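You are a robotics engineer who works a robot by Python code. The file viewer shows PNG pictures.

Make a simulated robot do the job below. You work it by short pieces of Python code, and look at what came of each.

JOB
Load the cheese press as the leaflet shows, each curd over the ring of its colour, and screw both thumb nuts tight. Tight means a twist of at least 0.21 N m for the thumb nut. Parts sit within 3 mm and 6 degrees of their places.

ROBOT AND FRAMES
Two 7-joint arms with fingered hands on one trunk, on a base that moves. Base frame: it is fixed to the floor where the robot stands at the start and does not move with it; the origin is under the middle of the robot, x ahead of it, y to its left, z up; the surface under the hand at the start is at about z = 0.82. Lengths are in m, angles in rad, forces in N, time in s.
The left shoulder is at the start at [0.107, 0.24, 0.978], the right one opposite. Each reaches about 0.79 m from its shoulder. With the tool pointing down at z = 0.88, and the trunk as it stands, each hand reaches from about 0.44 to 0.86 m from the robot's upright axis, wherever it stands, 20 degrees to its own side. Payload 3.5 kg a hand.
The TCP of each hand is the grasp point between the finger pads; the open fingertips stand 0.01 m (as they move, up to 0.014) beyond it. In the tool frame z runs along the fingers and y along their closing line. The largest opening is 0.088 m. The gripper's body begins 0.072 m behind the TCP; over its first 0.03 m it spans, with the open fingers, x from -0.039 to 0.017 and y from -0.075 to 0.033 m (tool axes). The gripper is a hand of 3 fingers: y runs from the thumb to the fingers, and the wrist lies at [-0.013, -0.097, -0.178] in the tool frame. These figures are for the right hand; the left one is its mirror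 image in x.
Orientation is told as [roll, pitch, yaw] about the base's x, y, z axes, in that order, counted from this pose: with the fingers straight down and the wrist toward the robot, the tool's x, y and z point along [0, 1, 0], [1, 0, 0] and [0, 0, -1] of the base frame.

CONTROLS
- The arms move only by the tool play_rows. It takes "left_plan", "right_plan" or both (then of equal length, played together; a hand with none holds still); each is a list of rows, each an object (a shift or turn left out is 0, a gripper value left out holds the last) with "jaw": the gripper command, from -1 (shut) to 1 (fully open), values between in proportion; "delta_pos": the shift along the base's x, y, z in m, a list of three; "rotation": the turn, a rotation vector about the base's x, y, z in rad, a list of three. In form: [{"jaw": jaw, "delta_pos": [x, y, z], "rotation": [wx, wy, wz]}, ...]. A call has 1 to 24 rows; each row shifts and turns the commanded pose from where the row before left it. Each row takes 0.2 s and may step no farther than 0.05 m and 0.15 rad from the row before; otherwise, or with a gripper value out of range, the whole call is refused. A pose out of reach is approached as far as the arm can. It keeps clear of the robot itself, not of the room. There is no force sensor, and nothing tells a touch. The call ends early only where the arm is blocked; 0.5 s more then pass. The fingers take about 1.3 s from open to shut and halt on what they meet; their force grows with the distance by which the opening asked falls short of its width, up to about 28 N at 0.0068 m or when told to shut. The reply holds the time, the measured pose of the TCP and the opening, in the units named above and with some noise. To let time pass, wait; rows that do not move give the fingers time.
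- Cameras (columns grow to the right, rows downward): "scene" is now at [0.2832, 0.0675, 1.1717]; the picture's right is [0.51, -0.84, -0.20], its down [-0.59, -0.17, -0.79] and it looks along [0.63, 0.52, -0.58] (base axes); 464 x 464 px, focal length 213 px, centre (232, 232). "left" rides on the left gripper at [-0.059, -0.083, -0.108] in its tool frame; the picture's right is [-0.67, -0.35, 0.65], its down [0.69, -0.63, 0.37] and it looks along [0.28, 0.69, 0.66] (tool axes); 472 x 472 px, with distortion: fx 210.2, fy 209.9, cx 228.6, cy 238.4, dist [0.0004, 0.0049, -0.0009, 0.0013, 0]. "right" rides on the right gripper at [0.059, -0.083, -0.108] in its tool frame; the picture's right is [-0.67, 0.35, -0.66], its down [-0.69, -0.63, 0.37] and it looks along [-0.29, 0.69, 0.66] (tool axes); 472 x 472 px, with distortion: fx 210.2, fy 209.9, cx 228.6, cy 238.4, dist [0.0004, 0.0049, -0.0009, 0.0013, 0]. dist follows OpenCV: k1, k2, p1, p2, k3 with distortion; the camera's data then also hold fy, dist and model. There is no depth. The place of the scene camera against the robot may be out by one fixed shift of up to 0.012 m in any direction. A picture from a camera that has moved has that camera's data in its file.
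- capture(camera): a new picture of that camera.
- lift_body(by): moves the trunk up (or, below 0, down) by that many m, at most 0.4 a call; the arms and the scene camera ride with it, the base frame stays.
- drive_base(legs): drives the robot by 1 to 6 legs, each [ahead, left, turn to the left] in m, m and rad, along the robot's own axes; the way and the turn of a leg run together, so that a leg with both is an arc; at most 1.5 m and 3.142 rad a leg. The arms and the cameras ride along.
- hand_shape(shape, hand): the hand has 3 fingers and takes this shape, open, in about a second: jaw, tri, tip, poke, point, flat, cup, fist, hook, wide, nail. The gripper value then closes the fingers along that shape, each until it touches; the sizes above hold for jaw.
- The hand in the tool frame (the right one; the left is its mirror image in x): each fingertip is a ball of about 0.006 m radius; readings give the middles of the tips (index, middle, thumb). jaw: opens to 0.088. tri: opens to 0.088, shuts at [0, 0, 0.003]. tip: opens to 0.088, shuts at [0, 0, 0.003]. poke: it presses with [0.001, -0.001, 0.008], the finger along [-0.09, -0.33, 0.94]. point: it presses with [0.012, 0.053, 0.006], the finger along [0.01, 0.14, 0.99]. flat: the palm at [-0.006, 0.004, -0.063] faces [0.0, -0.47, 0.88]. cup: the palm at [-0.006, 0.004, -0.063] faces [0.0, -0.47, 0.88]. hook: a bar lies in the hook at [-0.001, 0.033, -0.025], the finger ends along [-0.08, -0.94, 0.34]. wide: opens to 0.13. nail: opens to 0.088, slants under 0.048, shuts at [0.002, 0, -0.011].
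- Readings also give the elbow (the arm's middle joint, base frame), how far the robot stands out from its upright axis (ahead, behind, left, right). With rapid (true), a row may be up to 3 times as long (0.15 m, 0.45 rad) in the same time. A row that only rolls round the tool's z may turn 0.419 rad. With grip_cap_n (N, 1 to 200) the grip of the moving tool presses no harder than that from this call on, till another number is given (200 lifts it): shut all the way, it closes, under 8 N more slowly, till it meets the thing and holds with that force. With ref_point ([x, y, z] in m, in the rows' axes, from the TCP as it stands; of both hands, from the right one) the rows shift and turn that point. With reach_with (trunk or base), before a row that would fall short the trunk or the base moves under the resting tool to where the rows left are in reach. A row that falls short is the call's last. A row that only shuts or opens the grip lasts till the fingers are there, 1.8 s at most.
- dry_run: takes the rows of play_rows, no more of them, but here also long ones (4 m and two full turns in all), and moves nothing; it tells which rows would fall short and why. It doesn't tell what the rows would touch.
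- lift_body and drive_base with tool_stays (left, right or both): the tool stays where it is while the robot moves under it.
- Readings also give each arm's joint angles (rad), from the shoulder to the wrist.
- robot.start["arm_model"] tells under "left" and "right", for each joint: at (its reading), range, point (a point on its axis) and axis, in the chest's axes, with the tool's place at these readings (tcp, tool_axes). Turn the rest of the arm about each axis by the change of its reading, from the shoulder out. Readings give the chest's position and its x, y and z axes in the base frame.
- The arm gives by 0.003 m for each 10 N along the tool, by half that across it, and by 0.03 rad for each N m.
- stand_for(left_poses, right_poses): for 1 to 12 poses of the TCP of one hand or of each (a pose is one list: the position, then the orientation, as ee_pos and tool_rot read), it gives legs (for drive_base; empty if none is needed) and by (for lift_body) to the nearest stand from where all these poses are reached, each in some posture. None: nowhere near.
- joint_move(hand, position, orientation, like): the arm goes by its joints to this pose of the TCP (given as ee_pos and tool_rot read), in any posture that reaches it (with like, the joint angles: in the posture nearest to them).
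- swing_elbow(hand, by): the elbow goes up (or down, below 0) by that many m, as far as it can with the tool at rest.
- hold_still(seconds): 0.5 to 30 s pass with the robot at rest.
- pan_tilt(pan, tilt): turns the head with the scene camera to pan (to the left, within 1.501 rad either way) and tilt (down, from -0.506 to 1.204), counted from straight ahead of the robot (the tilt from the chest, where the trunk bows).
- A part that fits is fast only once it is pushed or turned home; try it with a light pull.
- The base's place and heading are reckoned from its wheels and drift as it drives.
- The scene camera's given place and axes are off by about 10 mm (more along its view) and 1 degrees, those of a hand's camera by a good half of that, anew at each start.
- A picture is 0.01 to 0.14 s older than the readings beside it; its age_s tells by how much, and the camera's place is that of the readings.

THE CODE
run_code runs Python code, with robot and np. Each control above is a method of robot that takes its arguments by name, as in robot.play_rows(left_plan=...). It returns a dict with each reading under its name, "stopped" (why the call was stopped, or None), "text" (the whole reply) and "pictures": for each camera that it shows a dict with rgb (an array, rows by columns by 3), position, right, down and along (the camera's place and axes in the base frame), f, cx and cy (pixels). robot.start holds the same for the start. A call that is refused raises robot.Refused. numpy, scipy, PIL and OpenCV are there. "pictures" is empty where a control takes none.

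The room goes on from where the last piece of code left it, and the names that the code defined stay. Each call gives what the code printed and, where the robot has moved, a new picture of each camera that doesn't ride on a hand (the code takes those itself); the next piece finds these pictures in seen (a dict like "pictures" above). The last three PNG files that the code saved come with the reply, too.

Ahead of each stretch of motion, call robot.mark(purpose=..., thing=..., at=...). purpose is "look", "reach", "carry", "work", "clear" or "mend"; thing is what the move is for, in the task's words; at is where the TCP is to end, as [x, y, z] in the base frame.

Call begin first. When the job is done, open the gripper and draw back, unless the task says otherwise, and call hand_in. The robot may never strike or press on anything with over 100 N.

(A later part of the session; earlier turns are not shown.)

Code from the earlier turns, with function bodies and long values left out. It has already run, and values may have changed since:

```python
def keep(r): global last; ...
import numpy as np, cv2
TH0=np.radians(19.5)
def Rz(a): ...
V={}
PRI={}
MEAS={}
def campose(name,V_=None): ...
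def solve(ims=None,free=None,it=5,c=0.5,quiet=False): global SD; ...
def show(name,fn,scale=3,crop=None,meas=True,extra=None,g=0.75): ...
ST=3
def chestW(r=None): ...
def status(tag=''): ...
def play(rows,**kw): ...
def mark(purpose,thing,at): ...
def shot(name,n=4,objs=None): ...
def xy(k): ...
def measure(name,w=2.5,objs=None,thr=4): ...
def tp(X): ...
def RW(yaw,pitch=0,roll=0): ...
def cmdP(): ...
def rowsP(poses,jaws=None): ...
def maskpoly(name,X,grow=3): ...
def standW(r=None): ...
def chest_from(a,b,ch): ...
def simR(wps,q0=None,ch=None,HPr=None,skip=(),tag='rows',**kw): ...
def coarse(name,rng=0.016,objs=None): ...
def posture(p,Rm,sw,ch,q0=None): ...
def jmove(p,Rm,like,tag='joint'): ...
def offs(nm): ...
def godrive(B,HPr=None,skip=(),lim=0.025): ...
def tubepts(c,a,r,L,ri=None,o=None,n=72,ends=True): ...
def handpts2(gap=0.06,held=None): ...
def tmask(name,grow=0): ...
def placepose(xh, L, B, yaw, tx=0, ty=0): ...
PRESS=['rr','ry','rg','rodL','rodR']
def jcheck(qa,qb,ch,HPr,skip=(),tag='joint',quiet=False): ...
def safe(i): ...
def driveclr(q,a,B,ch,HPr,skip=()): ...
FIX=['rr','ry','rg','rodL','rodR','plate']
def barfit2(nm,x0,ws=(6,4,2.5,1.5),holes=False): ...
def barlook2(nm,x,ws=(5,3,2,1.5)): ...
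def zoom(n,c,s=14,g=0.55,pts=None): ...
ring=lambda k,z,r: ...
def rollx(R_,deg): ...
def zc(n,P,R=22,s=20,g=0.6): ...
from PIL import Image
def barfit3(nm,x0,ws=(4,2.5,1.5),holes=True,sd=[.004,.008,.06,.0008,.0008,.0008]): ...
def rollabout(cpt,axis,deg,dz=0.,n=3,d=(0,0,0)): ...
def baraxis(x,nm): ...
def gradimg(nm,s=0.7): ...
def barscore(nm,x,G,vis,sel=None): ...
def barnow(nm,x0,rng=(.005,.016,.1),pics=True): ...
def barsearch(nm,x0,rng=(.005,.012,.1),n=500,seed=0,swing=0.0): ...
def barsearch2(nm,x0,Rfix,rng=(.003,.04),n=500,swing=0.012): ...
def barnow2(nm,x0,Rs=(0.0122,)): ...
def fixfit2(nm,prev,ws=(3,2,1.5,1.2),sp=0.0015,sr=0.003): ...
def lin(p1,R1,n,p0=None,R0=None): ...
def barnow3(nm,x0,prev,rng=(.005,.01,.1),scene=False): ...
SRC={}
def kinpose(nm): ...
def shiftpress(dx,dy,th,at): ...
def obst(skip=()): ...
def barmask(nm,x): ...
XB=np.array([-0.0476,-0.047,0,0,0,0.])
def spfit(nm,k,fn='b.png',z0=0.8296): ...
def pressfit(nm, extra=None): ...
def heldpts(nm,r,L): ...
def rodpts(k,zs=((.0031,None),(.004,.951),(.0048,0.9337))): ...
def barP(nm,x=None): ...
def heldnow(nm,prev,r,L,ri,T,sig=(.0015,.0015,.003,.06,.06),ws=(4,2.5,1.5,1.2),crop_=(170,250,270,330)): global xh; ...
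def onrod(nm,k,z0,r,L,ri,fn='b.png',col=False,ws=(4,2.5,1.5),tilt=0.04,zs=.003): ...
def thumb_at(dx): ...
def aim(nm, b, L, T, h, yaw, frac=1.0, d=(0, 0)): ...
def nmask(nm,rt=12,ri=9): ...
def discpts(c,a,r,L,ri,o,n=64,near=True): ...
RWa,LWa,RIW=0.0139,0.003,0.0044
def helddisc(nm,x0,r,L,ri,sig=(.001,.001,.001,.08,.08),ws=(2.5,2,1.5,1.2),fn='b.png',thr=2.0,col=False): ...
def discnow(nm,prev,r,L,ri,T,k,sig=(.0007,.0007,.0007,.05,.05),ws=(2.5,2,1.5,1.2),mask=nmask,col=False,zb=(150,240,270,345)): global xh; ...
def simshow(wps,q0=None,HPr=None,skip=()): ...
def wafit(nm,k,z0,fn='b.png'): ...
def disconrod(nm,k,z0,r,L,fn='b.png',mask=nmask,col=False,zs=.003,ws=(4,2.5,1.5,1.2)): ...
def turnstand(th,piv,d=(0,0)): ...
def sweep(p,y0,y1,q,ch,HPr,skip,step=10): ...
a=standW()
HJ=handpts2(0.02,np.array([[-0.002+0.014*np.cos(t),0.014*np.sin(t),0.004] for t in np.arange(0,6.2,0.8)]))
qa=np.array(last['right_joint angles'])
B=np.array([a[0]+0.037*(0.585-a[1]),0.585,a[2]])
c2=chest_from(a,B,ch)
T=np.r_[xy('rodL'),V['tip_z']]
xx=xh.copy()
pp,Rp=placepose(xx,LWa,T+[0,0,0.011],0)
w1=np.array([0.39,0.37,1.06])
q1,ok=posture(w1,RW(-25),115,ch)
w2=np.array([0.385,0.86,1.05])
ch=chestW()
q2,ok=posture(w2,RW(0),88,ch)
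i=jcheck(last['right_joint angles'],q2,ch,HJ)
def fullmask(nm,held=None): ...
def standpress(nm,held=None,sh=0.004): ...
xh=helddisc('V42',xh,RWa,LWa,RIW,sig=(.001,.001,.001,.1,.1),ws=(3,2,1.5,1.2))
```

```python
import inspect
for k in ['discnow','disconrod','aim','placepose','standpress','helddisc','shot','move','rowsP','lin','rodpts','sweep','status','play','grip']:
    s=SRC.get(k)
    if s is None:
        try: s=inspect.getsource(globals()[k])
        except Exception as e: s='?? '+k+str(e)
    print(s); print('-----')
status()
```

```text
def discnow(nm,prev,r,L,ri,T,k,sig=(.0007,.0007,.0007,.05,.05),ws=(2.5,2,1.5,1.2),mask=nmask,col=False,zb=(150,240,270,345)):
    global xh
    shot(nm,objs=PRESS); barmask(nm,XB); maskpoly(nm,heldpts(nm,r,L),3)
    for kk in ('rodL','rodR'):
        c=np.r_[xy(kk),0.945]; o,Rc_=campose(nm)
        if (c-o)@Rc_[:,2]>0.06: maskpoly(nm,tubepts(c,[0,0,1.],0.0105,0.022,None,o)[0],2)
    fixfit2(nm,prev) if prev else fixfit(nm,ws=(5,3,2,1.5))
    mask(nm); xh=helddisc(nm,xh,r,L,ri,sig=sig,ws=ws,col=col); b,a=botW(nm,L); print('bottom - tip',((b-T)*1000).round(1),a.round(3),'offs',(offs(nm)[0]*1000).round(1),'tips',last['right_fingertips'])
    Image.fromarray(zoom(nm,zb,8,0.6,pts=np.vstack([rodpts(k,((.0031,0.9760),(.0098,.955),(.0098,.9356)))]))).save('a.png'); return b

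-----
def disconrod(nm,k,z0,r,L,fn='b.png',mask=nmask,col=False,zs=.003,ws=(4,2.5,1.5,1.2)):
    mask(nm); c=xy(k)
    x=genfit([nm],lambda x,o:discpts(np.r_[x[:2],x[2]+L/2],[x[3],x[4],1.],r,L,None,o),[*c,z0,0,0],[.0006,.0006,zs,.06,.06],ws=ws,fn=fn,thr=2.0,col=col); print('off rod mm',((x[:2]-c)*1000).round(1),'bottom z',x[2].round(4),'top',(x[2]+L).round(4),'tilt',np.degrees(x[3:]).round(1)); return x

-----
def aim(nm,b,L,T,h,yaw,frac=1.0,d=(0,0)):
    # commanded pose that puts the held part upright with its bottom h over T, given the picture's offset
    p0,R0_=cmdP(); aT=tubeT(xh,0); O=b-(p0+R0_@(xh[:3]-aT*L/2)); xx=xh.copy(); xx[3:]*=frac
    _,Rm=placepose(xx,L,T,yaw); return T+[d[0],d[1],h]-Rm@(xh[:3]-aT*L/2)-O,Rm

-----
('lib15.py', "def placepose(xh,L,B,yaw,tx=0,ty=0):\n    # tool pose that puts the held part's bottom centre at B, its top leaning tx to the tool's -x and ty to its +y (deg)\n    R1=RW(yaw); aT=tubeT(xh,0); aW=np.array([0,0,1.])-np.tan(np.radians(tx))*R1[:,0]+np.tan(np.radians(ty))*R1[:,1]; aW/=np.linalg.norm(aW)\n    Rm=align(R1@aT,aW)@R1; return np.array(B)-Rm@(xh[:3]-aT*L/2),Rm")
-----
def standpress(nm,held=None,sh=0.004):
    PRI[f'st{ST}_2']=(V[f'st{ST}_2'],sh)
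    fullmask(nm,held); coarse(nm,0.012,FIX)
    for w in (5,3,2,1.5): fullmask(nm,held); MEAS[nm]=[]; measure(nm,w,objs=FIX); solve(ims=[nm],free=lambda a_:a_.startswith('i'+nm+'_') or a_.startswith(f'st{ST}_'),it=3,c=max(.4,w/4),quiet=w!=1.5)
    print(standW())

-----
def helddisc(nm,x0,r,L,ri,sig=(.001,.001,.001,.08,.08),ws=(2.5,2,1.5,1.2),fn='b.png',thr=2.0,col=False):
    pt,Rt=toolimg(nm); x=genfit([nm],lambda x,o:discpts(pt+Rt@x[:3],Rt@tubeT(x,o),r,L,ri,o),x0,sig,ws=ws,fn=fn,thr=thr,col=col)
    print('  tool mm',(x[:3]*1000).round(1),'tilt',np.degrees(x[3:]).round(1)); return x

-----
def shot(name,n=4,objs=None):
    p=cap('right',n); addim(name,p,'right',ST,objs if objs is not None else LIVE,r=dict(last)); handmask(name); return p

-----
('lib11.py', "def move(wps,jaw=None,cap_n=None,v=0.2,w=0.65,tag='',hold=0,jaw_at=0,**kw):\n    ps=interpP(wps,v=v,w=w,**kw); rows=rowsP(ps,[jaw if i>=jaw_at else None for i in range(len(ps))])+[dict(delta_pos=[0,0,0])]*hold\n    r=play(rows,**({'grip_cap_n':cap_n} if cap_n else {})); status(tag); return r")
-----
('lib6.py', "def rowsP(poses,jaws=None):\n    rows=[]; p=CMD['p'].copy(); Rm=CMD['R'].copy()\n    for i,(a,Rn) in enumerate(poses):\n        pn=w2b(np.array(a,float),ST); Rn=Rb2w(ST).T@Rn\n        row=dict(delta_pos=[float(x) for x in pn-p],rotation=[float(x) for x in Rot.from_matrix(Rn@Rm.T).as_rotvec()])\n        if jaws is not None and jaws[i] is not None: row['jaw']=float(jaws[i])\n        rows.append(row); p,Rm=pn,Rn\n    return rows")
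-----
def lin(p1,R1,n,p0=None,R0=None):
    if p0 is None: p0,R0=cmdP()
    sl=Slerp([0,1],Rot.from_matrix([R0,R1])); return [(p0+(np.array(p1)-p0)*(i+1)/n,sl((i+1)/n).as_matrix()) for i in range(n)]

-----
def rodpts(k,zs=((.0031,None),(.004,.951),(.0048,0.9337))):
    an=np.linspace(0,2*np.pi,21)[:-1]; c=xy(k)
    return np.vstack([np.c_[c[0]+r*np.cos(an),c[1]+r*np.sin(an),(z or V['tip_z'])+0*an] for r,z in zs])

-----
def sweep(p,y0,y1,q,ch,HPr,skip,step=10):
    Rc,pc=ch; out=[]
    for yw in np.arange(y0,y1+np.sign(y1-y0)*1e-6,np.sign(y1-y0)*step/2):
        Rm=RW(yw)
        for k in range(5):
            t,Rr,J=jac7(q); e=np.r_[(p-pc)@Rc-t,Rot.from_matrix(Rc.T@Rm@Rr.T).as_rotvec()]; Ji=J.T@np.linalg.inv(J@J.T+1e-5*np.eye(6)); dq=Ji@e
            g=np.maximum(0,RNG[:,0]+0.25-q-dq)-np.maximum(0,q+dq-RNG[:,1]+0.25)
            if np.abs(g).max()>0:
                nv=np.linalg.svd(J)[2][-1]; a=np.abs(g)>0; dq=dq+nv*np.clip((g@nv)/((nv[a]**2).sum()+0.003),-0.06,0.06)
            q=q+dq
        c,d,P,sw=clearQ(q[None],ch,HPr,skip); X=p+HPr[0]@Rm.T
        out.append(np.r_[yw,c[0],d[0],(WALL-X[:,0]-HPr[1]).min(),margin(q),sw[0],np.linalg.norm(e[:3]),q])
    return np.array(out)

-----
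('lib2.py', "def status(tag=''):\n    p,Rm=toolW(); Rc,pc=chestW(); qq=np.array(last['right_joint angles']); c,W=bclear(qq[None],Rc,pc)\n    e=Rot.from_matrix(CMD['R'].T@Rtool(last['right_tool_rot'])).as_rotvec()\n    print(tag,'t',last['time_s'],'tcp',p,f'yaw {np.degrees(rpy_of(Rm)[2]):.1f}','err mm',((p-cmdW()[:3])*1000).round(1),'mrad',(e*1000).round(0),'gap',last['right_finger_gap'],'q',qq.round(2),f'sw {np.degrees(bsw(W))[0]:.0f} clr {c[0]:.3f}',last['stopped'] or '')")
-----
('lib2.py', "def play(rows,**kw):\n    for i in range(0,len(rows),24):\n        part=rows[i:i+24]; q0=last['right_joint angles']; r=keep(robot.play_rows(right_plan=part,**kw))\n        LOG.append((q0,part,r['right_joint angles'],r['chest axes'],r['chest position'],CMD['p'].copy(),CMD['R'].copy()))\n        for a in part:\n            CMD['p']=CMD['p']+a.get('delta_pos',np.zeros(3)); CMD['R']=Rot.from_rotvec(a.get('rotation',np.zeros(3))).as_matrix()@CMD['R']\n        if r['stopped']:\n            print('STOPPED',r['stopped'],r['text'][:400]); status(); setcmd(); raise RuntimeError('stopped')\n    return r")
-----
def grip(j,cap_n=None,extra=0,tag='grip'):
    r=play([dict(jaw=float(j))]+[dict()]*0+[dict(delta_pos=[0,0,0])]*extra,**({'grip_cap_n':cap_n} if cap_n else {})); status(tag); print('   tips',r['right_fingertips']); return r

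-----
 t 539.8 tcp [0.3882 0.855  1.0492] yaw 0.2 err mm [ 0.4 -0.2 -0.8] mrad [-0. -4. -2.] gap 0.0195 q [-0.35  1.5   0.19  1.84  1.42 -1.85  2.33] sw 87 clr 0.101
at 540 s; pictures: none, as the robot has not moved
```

```python
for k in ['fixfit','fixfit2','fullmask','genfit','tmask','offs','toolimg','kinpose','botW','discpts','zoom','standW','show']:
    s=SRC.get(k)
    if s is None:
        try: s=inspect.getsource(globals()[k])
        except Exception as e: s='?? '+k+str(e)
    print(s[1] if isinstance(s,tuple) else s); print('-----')
print(ST,standW(),FIX,PRESS,xh)
Image.fromarray(zoom('V42',(0,0,472,472),2,0.7,pts=np.vstack([rodpts(k,((.0031,0.9760),(.0098,.955),(.0098,.9356))) for k in ('rodL','rodR')]))).save('a.png')
```

```text
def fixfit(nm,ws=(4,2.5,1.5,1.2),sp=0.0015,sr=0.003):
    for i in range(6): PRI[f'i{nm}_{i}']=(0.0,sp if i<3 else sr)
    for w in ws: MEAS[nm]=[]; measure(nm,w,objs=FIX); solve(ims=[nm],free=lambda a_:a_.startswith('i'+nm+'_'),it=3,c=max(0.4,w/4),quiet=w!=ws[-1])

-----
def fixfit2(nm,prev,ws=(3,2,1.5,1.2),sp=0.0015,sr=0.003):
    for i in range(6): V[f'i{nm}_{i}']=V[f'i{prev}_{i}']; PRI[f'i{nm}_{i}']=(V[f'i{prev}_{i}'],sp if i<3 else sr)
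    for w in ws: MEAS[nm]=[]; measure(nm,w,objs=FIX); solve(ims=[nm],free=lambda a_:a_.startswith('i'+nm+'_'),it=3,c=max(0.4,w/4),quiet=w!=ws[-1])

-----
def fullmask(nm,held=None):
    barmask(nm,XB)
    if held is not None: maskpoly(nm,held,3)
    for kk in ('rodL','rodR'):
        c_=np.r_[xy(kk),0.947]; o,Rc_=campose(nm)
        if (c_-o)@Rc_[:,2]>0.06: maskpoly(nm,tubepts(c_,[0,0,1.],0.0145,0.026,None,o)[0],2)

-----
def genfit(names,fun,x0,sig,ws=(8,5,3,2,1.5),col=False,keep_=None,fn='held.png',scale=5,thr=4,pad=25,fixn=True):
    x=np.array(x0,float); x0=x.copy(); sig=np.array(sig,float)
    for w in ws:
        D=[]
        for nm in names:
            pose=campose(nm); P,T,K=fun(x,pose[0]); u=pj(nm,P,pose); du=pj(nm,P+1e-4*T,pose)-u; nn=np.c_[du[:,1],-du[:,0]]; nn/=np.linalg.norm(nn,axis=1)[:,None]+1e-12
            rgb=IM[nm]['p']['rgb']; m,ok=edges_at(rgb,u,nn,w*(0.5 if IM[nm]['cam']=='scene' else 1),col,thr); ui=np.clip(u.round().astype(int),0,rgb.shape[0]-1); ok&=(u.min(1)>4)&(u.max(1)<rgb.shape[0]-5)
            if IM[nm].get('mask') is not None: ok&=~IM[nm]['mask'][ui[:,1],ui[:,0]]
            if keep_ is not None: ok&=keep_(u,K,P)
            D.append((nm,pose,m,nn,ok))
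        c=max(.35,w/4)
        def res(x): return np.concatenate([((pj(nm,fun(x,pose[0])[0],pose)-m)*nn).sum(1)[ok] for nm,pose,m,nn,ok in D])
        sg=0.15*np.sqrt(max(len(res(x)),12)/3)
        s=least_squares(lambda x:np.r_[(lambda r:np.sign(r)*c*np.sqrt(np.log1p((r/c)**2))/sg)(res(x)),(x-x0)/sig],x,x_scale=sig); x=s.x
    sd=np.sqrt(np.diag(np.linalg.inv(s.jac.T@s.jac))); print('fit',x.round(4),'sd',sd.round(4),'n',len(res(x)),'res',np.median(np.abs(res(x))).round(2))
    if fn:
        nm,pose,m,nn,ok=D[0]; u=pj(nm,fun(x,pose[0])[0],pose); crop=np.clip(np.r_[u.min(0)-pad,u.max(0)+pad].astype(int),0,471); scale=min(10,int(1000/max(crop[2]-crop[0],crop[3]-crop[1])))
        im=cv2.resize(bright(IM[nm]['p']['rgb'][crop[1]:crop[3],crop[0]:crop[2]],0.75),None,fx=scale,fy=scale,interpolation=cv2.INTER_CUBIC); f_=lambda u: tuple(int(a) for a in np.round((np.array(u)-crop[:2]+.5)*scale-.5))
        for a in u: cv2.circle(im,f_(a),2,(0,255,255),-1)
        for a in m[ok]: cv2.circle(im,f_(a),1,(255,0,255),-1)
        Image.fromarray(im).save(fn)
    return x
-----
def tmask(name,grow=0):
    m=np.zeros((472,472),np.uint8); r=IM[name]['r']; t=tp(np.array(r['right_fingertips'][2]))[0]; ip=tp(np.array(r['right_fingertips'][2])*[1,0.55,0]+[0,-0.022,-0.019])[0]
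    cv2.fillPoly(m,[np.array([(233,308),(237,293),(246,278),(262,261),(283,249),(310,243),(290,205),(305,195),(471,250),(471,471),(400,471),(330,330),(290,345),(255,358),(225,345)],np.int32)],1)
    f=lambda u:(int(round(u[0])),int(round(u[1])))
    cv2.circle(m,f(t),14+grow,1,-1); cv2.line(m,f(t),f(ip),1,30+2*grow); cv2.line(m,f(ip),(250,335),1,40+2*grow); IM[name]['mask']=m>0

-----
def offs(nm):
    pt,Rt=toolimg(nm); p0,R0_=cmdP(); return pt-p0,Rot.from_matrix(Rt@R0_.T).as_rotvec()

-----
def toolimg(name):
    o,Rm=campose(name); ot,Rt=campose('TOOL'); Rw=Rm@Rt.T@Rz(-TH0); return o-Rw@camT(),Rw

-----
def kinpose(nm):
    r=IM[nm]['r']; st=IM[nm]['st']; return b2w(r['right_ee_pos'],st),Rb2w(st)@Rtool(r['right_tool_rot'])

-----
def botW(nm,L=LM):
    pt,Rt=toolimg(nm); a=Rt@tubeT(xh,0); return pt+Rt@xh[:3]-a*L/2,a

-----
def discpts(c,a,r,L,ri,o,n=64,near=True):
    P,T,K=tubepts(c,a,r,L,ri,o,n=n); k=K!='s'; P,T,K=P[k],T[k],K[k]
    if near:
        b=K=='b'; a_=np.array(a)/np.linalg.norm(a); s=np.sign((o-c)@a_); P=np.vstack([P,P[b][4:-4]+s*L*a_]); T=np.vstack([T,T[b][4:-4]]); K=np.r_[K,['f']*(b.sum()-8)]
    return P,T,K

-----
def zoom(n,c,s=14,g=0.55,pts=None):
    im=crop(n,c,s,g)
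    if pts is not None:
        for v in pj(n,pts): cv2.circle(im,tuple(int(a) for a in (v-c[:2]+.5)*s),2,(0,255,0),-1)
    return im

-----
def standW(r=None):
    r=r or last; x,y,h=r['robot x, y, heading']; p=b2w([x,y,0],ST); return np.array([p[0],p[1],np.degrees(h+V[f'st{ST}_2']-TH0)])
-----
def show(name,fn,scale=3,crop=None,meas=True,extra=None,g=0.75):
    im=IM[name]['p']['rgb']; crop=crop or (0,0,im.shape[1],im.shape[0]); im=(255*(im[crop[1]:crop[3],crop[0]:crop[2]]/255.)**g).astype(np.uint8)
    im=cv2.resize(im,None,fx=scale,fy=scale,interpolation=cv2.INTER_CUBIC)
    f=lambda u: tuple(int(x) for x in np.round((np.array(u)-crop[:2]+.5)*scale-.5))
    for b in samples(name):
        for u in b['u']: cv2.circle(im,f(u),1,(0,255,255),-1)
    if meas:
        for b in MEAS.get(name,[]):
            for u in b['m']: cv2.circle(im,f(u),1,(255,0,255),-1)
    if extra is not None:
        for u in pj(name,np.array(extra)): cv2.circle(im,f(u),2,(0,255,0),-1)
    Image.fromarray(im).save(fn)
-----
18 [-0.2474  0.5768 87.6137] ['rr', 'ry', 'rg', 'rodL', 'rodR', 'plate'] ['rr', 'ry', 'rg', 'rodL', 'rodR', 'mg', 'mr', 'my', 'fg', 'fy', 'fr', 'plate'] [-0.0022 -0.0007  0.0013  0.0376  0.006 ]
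at 540 s; pictures: a.png
```

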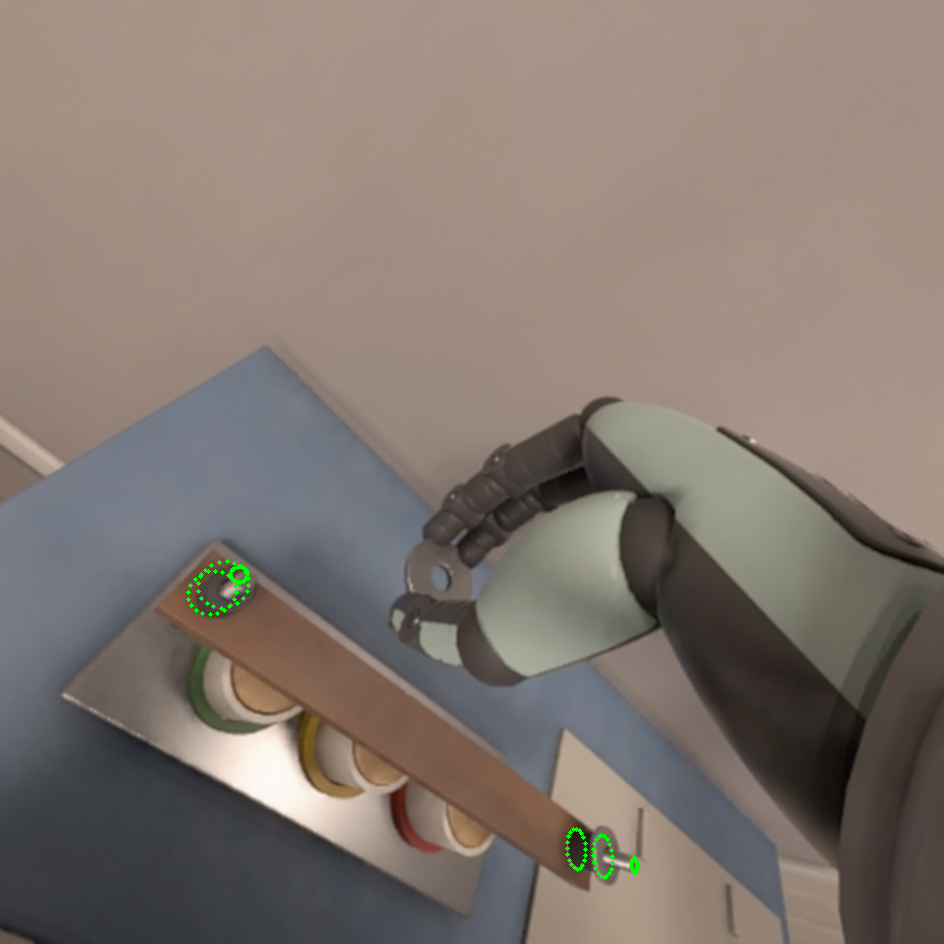

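```python
show('V42','a.png',scale=4,crop=(20,255,340,471),extra=np.vstack([rodpts(k,((.0031,0.9760),(.0098,.955),(.0098,.9356))) for k in ('rodL','rodR')]))
Image.fromarray(zoom('V42',(60,255,160,345),10,0.6,pts=np.vstack([rodpts(k,((.0031,0.9760),(.0098,.955),(.0098,.9356))) for k in ('rodL',)]))).save('b.png')
print({k:round(v,4) for k,v in V.items() if k.startswith('iV42') or k.startswith(f'st{ST}_')}, XB)
print(SRC['barP'], SRC['coarse'],SRC['barmask'])
```

```text
{'st18_0': np.float64(0.0), 'st18_1': np.float64(-0.0235), 'st18_2': np.float64(0.0095), 'iV42_0': np.float64(-0.0002), 'iV42_1': np.float64(0.0001), 'iV42_2': np.float64(0.0002), 'iV42_3': np.float64(0.0001), 'iV42_4': np.float64(-0.0005), 'iV42_5': np.float64(0.0003)} [-0.0476 -0.047   0.      0.      0.      0.    ]
Traceback (most recent call last):
  File "code376", line 4, in <module>
    print(SRC['barP'], SRC['coarse'],SRC['barmask'])
          ~~~^^^^^^^^
KeyError: 'barP'
at 540 s; pictures: a.png, b.png
```

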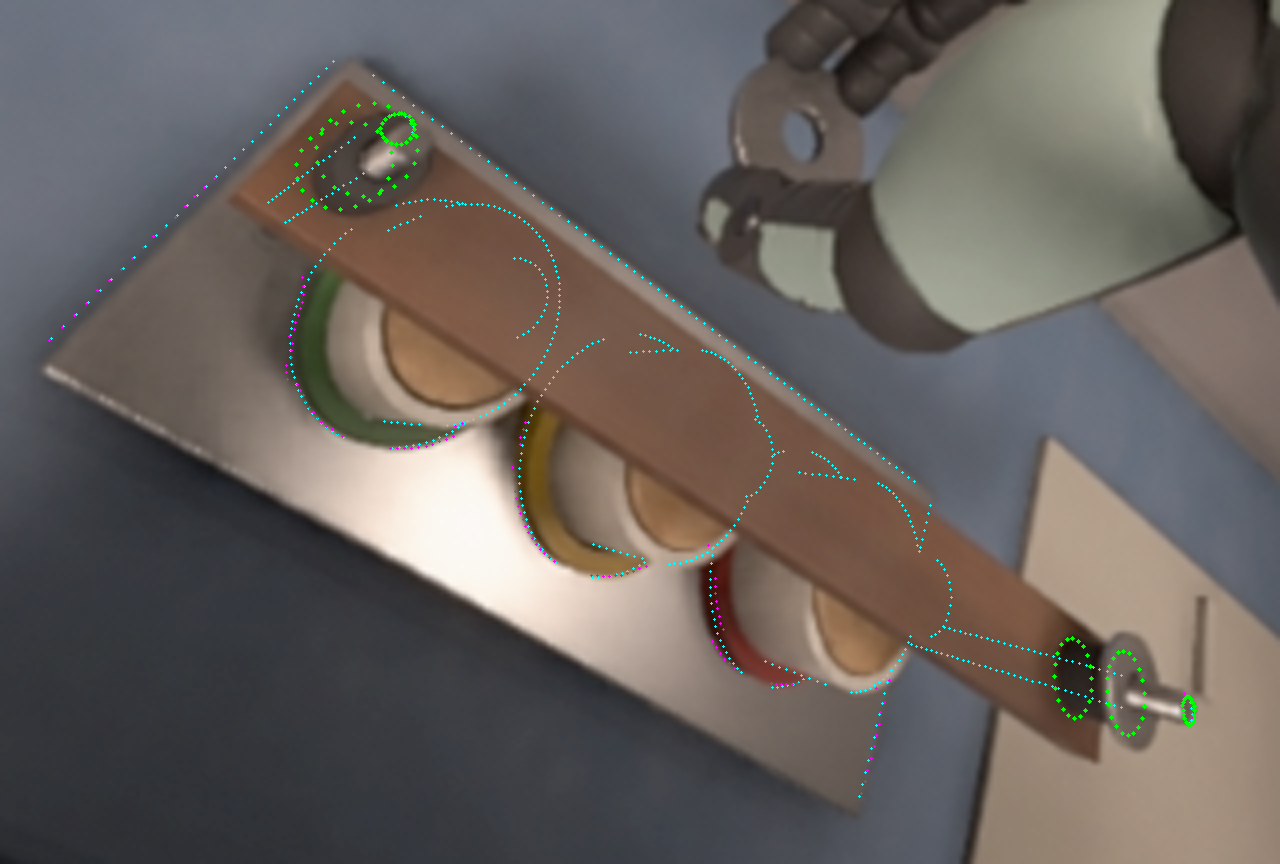

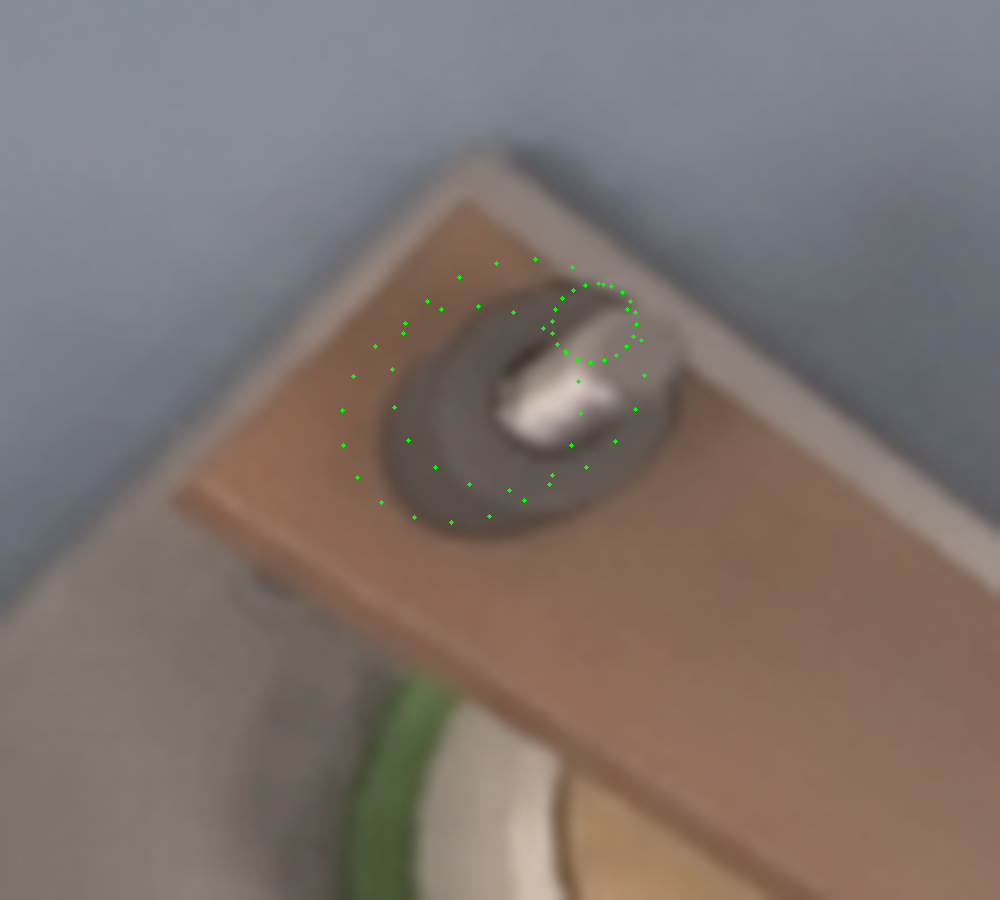

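```python
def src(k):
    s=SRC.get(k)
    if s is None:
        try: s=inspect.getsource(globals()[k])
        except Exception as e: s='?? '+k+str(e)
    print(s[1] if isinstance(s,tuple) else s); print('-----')
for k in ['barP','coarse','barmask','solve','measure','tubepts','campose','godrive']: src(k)
```

```text
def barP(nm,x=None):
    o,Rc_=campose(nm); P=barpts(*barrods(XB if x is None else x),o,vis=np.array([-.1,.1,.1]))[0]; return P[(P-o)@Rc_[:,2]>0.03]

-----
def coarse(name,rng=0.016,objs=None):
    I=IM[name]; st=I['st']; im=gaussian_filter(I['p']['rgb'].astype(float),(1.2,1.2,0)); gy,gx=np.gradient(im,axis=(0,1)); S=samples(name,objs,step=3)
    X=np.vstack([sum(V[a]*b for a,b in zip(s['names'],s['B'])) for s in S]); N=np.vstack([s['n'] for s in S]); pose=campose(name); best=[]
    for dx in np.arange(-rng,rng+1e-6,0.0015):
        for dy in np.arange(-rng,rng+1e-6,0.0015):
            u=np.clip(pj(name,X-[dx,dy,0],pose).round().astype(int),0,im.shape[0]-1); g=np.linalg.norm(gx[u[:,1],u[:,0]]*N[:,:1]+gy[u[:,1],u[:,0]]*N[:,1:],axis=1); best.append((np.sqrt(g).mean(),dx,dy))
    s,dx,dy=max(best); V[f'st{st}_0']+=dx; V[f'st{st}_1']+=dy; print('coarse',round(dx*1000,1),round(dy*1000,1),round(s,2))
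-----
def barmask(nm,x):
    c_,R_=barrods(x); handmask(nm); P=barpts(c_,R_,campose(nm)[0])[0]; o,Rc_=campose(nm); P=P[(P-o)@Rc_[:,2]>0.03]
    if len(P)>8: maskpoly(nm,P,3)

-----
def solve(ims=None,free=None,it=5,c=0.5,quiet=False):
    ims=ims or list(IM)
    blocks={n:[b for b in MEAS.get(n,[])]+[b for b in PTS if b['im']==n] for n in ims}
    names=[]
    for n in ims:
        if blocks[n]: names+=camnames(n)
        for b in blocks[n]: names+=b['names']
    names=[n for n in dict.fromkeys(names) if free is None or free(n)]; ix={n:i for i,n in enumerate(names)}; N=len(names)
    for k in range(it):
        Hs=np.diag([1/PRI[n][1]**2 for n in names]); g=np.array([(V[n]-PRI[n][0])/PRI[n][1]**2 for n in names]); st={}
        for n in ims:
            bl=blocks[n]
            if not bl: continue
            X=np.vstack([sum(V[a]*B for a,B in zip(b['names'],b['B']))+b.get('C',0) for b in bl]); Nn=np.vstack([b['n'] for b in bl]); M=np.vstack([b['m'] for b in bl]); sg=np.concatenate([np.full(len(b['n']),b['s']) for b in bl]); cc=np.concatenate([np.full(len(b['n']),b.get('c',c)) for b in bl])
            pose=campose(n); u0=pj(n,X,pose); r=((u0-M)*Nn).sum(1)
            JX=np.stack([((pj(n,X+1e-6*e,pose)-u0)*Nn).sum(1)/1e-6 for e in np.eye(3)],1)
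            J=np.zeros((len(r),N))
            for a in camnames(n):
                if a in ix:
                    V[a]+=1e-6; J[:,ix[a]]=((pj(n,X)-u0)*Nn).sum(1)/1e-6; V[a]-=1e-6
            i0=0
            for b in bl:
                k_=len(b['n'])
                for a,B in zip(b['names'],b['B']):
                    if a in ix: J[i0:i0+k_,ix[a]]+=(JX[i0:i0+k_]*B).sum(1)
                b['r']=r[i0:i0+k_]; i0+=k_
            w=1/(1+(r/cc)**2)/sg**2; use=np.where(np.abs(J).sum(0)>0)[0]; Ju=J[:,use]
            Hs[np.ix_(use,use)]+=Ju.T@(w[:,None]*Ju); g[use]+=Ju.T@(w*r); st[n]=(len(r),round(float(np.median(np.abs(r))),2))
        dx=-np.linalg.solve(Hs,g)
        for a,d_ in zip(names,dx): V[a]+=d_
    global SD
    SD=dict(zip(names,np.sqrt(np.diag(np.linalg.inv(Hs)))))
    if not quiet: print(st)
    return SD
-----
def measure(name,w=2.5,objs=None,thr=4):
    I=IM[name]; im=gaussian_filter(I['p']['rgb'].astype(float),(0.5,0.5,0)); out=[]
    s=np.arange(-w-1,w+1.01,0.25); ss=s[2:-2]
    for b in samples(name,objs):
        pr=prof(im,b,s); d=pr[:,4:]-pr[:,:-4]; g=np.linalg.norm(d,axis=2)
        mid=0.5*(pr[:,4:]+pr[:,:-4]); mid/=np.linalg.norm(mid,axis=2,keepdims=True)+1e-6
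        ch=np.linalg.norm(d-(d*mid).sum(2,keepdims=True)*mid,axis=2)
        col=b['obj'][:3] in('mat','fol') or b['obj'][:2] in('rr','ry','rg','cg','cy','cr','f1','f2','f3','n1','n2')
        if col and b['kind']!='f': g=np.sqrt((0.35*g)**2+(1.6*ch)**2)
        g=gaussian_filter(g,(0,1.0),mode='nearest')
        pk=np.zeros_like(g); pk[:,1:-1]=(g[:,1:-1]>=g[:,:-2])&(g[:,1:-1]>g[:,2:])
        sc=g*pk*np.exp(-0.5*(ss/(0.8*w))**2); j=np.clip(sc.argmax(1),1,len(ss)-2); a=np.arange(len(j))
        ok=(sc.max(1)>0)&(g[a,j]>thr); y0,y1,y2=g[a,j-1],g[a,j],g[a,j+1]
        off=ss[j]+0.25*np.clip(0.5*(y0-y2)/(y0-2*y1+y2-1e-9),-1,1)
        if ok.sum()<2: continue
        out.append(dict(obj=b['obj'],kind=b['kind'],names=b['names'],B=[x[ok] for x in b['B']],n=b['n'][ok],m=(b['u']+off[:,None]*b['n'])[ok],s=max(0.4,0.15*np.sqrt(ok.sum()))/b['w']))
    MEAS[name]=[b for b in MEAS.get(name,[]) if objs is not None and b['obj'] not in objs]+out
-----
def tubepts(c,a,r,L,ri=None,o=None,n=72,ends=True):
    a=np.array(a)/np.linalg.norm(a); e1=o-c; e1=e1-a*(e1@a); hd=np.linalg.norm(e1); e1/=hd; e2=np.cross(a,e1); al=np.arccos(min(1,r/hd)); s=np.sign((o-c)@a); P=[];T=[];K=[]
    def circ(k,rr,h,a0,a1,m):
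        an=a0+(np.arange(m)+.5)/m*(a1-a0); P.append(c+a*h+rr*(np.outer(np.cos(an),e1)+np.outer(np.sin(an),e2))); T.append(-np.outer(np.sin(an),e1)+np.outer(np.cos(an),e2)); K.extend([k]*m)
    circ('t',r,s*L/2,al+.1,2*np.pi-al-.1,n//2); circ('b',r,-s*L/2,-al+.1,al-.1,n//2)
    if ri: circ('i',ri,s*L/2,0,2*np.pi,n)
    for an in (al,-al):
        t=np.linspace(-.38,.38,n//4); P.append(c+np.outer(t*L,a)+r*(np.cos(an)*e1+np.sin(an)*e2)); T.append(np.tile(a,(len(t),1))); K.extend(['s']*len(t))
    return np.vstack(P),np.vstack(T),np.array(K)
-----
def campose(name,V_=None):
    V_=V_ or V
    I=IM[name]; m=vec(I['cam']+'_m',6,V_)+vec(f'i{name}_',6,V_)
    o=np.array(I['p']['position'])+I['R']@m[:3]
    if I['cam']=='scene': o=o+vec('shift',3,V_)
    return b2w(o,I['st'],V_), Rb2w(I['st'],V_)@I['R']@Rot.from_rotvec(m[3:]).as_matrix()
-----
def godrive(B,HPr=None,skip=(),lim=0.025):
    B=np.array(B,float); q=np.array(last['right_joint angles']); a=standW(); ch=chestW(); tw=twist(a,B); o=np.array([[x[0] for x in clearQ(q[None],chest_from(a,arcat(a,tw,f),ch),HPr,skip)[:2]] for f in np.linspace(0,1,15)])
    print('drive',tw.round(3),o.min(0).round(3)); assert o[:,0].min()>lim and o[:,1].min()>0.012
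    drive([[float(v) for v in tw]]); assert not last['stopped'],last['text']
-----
at 540 s; pictures: none, as the robot has not moved
```

```python
nm='V42'; keys=[f'st{ST}_{i}' for i in range(3)]+[f'i{nm}_{i}' for i in range(6)]
v0={k:V[k] for k in keys}; print({k:PRI[k] for k in keys})
res=[]
for dy in (0.003,0.005,0.007):
  for dh in (0,-0.006):
    for k in keys: V[k]=v0[k]
    V[f'st{ST}_1']+=0; s0=standW()
    # shift in the old world axes along W y
    d=Rz(TH0)@np.array([0,dy,0]) if False else None
    best=None
    g=[]
    for i in range(2):
        V[f'st{ST}_{i}']+=1e-3; g.append((standW()-s0)[:2]/1e-3); V[f'st{ST}_{i}']-=1e-3
    dd=np.linalg.solve(np.array(g).T,[0,dy]); V[f'st{ST}_0']+=dd[0]; V[f'st{ST}_1']+=dd[1]
    for w in (3,2,1.5,1.5):
        fullmask(nm,heldpts(nm,RWa,LWa)); MEAS[nm]=[]; measure(nm,w,objs=FIX); solve(ims=[nm],free=lambda a_:a_.startswith('i'+nm+'_') or a_.startswith(f'st{ST}_'),it=3,c=max(.4,w/4),quiet=True)
    r=np.concatenate([b['r'] for b in MEAS[nm]]); print(dy,standW().round(4),len(r),np.median(abs(r)).round(2),[(b['obj'],len(b['r']),np.median(abs(b['r'])).round(2)) for b in MEAS[nm]])
    res.append((np.median(abs(r)),{k:V[k] for k in keys})); break
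b_=min(res,key=lambda t:t[0])[1]; V.update(b_); print(b_)
show('V42','a.png',scale=4,crop=(20,255,340,471),extra=np.vstack([rodpts(k,((.0031,0.9760),(.0098,.955),(.0098,.9356))) for k in ('rodL','rodR')]))
```

```text
{'st18_0': (-0.003390242903102747, 0.03), 'st18_1': (-0.018361100090977134, 0.03), 'st18_2': (0.008770733336230907, 0.004), 'iV42_0': (0.0, 0.0003), 'iV42_1': (0.0, 0.0003), 'iV42_2': (0.0, 0.0003), 'iV42_3': (0.0, 0.0008), 'iV42_4': (0.0, 0.0008), 'iV42_5': (0.0, 0.0008)}
0.003 [-0.2486  0.5805 87.6229] 136 0.22 [('rr', 7, np.float64(0.3)), ('rr', 17, np.float64(0.17)), ('ry', 10, np.float64(0.14)), ('ry', 22, np.float64(0.31)), ('rg', 12, np.float64(0.13)), ('rg', 26, np.float64(0.4)), ('rodR', 6, np.float64(0.06)), ('plate', 10, np.float64(0.25)), ('plate', 9, np.float64(0.26)), ('plate', 17, np.float64(0.17))]
0.005 [-0.2486  0.58   87.6776] 126 0.17 [('rr', 7, np.float64(0.26)), ('rr', 17, np.float64(0.16)), ('ry', 10, np.float64(0.14)), ('ry', 21, np.float64(0.21)), ('rg', 12, np.float64(0.09)), ('rg', 26, np.float64(0.25)), ('rodR', 6, np.float64(0.08)), ('plate', 10, np.float64(0.25)), ('plate', 17, np.float64(0.16))]
0.007 [-0.2486  0.58   87.6776] 126 0.17 [('rr', 7, np.float64(0.26)), ('rr', 17, np.float64(0.16)), ('ry', 10, np.float64(0.14)), ('ry', 21, np.float64(0.21)), ('rg', 12, np.float64(0.09)), ('rg', 26, np.float64(0.25)), ('rodR', 6, np.float64(0.08)), ('plate', 10, np.float64(0.26)), ('plate', 17, np.float64(0.16))]
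{'st18_0': np.float64(-0.00045224974867250263), 'st18_1': np.float64(-0.019983992729379542), 'st18_2': np.float64(0.010602147912942238), 'iV42_0': np.float64(0.0005150310752136037), 'iV42_1': np.float64(-0.00028432189079457843), 'iV42_2': np.float64(-0.0005169425846722873), 'iV42_3': np.float64(-0.0004299889388888653), 'iV42_4': np.float64(0.0010875411810084951), 'iV42_5': np.float64(-0.0011249517734960037)}
at 540 s; pictures: a.png
```

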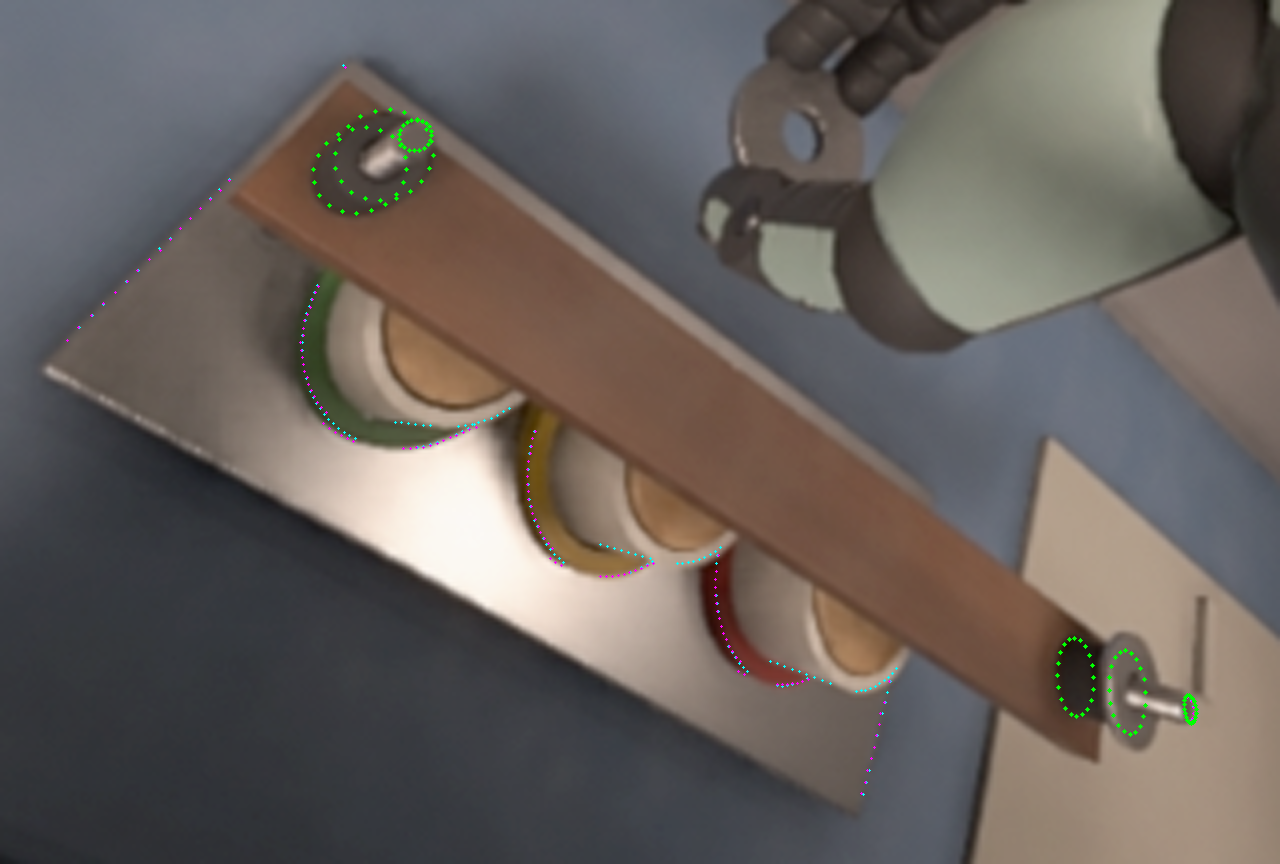

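```python
T=np.r_[xy('rodL'),V['tip_z']]
print(offs('V42'))
xx=xh.copy(); xx[3:]*=0.7
pp,Rp=placepose(xx,LWa,T+[0,0,0.011],0); p0,R0_=cmdP(); print(p0,pp)
mark('carry','washer',pp+[0,0,-0.029])
ps=lin(pp+[0,0,0.028],Rp,3); ps+=lin(pp,Rp,3,*ps[-1])
play(rowsP(ps)+[dict(delta_pos=[0,0,0])]); status()
b=discnow('V43','V42',RWa,LWa,RIW,T,'rodL',mask=tmask)
```

```text
(array([ 0.0009, -0.0008, -0.0011]), array([-0.0045,  0.001 ,  0.0027]))
[0.3863 0.8591 1.05  ] [0.3738 0.8991 0.989 ]
 t 542.0 tcp [0.3729 0.8997 0.9883] yaw 0.1 err mm [-0.8  0.5 -0.7] mrad [ 2.  0. -1.] gap 0.0195 q [-0.01  1.35 -0.16  1.73  1.25 -1.87  2.38] sw 92 clr 0.054 
{'V43': (156, 0.29)}
fit [-0.0023 -0.0007  0.0013  0.0446 -0.0117] sd [0.0003 0.0004 0.0005 0.0289 0.0246] n 102 res 0.26
  tool mm [-2.3 -0.7  1.3] tilt [ 2.6 -0.7]
bottom - tip [-1.4  0.6 12.6] [0.016 0.016 1.   ] offs [-1.3  0.7  1.6] tips [[0.0047, 0.0138, 0.0028], [-0.0093, 0.0156, 0.0035], [0.0005, -0.0169, 0.0022]]
at 542 s; pictures: scene, b.png, a.png
```

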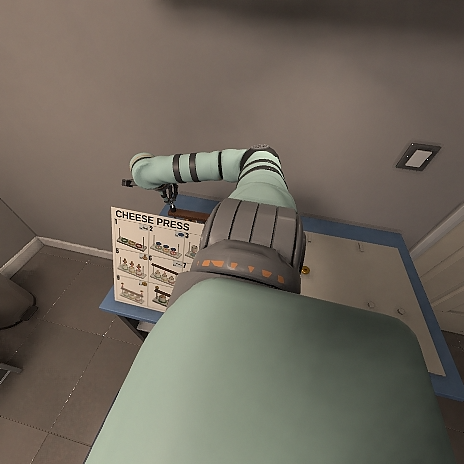

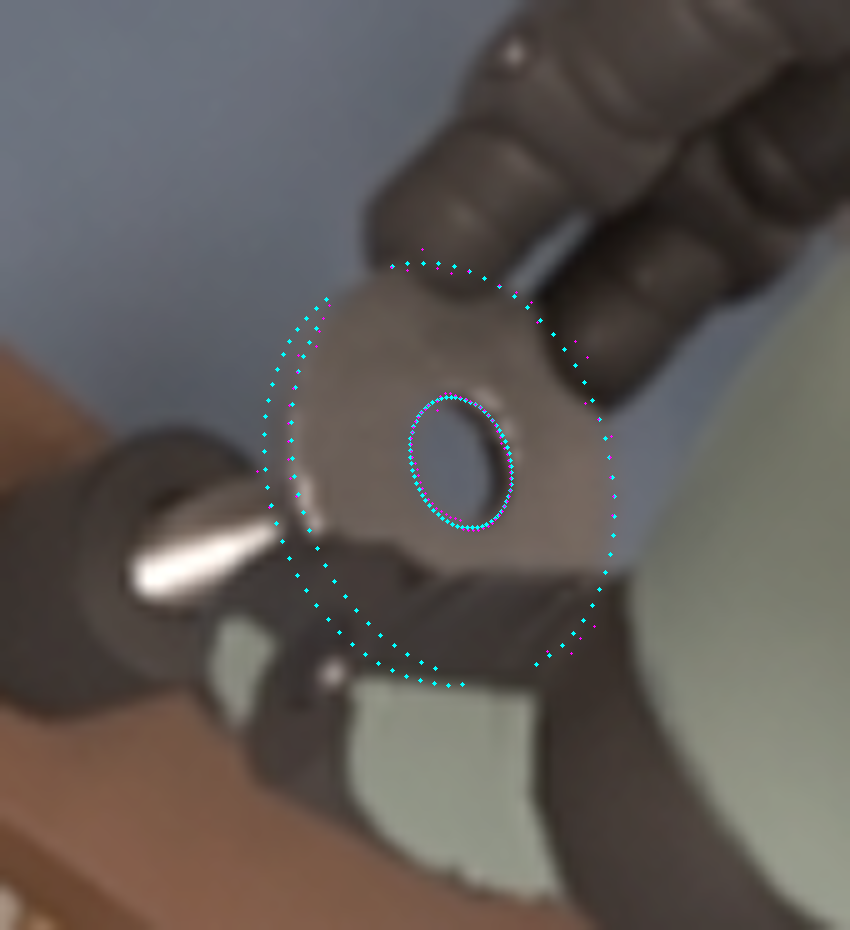

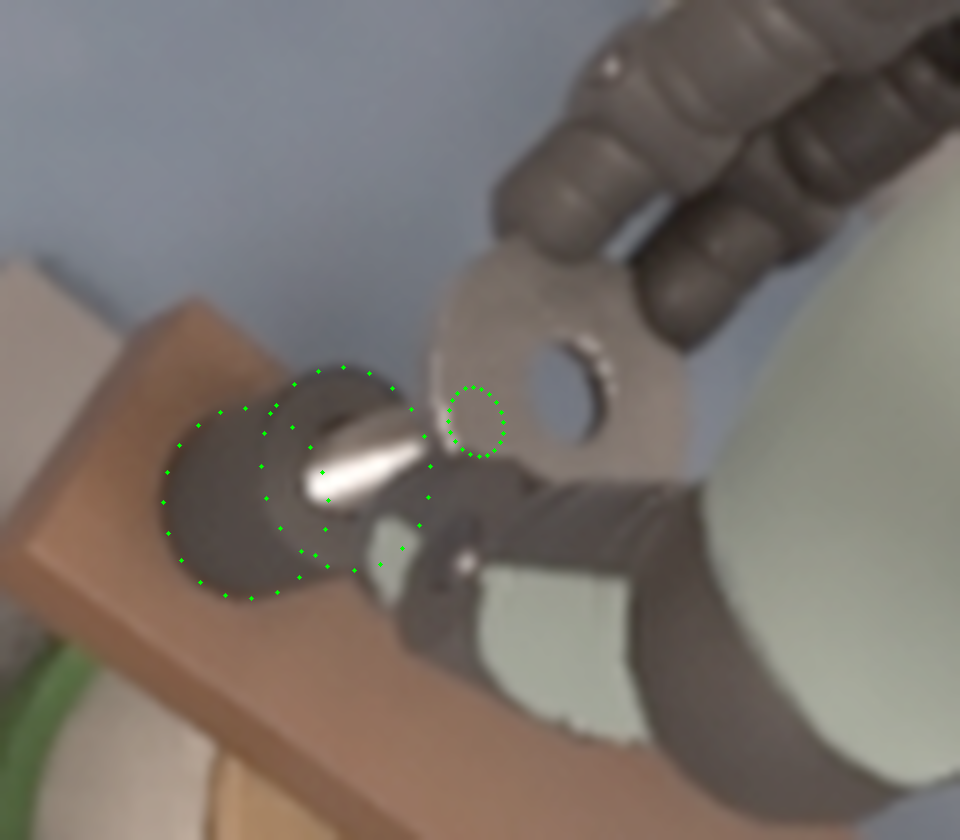

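```python
pp,Rp=aim('V43',b,LWa,T,0.0025,0,frac=0.8)
play(rowsP(lin(pp,Rp,3))+[dict(delta_pos=[0,0,0])]); status()
b=discnow('V44','V43',RWa,LWa,RIW,T,'rodL',mask=tmask)
```

```text
t 542.9 tcp [0.3748 0.8987 0.9802] yaw 0.1 err mm [-0.4  0.2  1.3] mrad [ 2. -1. -2.] gap 0.0195 q [-0.02  1.33 -0.18  1.72  1.21 -1.84  2.38] sw 92 clr 0.052 
{'V44': (163, 0.28)}
fit [-0.0024 -0.0007  0.0012  0.0463 -0.0058] sd [0.0003 0.0004 0.0005 0.0272 0.0243] n 103 res 0.19
  tool mm [-2.4 -0.7  1.2] tilt [ 2.7 -0.3]
bottom - tip [-0.6 -0.8  4.4] [ 0.003 -0.003  1.   ] offs [-2.1  0.   3.4] tips [[0.0047, 0.0138, 0.0028], [-0.0093, 0.0156, 0.0035], [0.0005, -0.0169, 0.0022]]
at 543 s; pictures: scene, b.png, a.png
```

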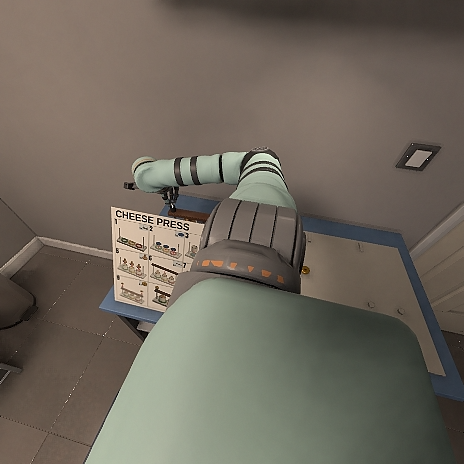

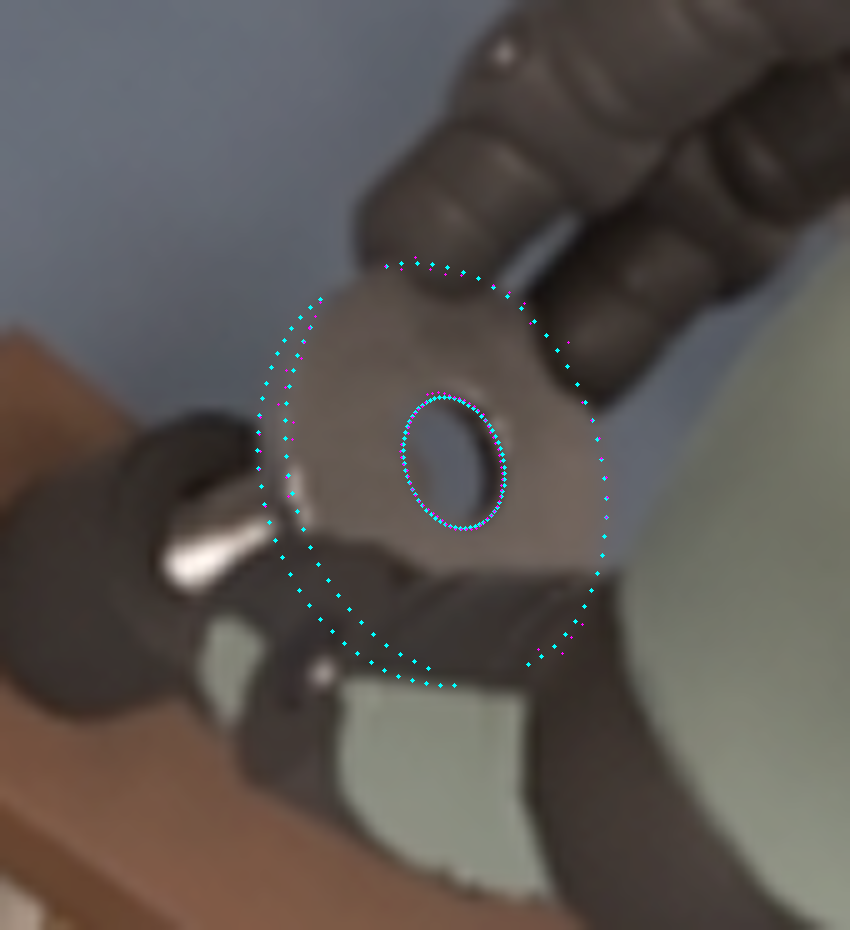

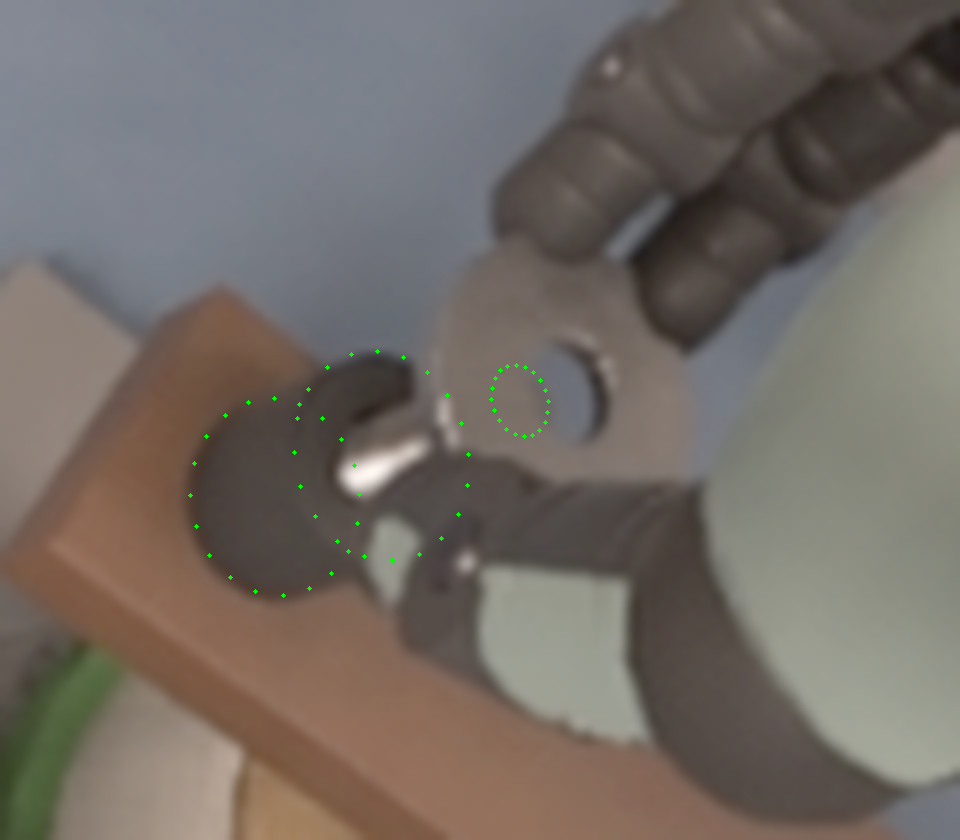

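```python
p0,R0_=cmdP()
ps=lin(p0+[0.0003,0.0005,-0.0015],R0_,1); ps+=lin(p0+[0.0003,0.0005,-0.0068],R0_,3,*ps[-1])
play(rowsP(ps)+[dict(delta_pos=[0,0,0])]); status()
b=discnow('V45','V44',RWa,LWa,RIW,T,'rodL',mask=tmask)
```

```text
t 544.4 tcp [0.3742 0.8978 0.9732] yaw 0.1 err mm [-1.3 -1.1  1.1] mrad [ 2. -1. -2.] gap 0.0143 q [-0.01  1.32 -0.18  1.71  1.19 -1.83  2.37] sw 93 clr 0.051 
{'V45': (162, 0.27)}
fit [-0.0026 -0.0012  0.0014  0.0001 -0.003 ] sd [0.0003 0.0004 0.0005 0.0354 0.0287] n 50 res 0.28
  tool mm [-2.6 -1.2  1.4] tilt [ 0.  -0.2]
bottom - tip [-1.2 -0.6 -1.9] [-0.045 -0.007  0.999] offs [-2.5 -0.1  4.1] tips [[0.0057, 0.0072, 0.0019], [-0.0085, 0.0109, 0.0021], [0.0005, -0.0113, 0.0011]]
at 545 s; pictures: scene, b.png, a.png
```

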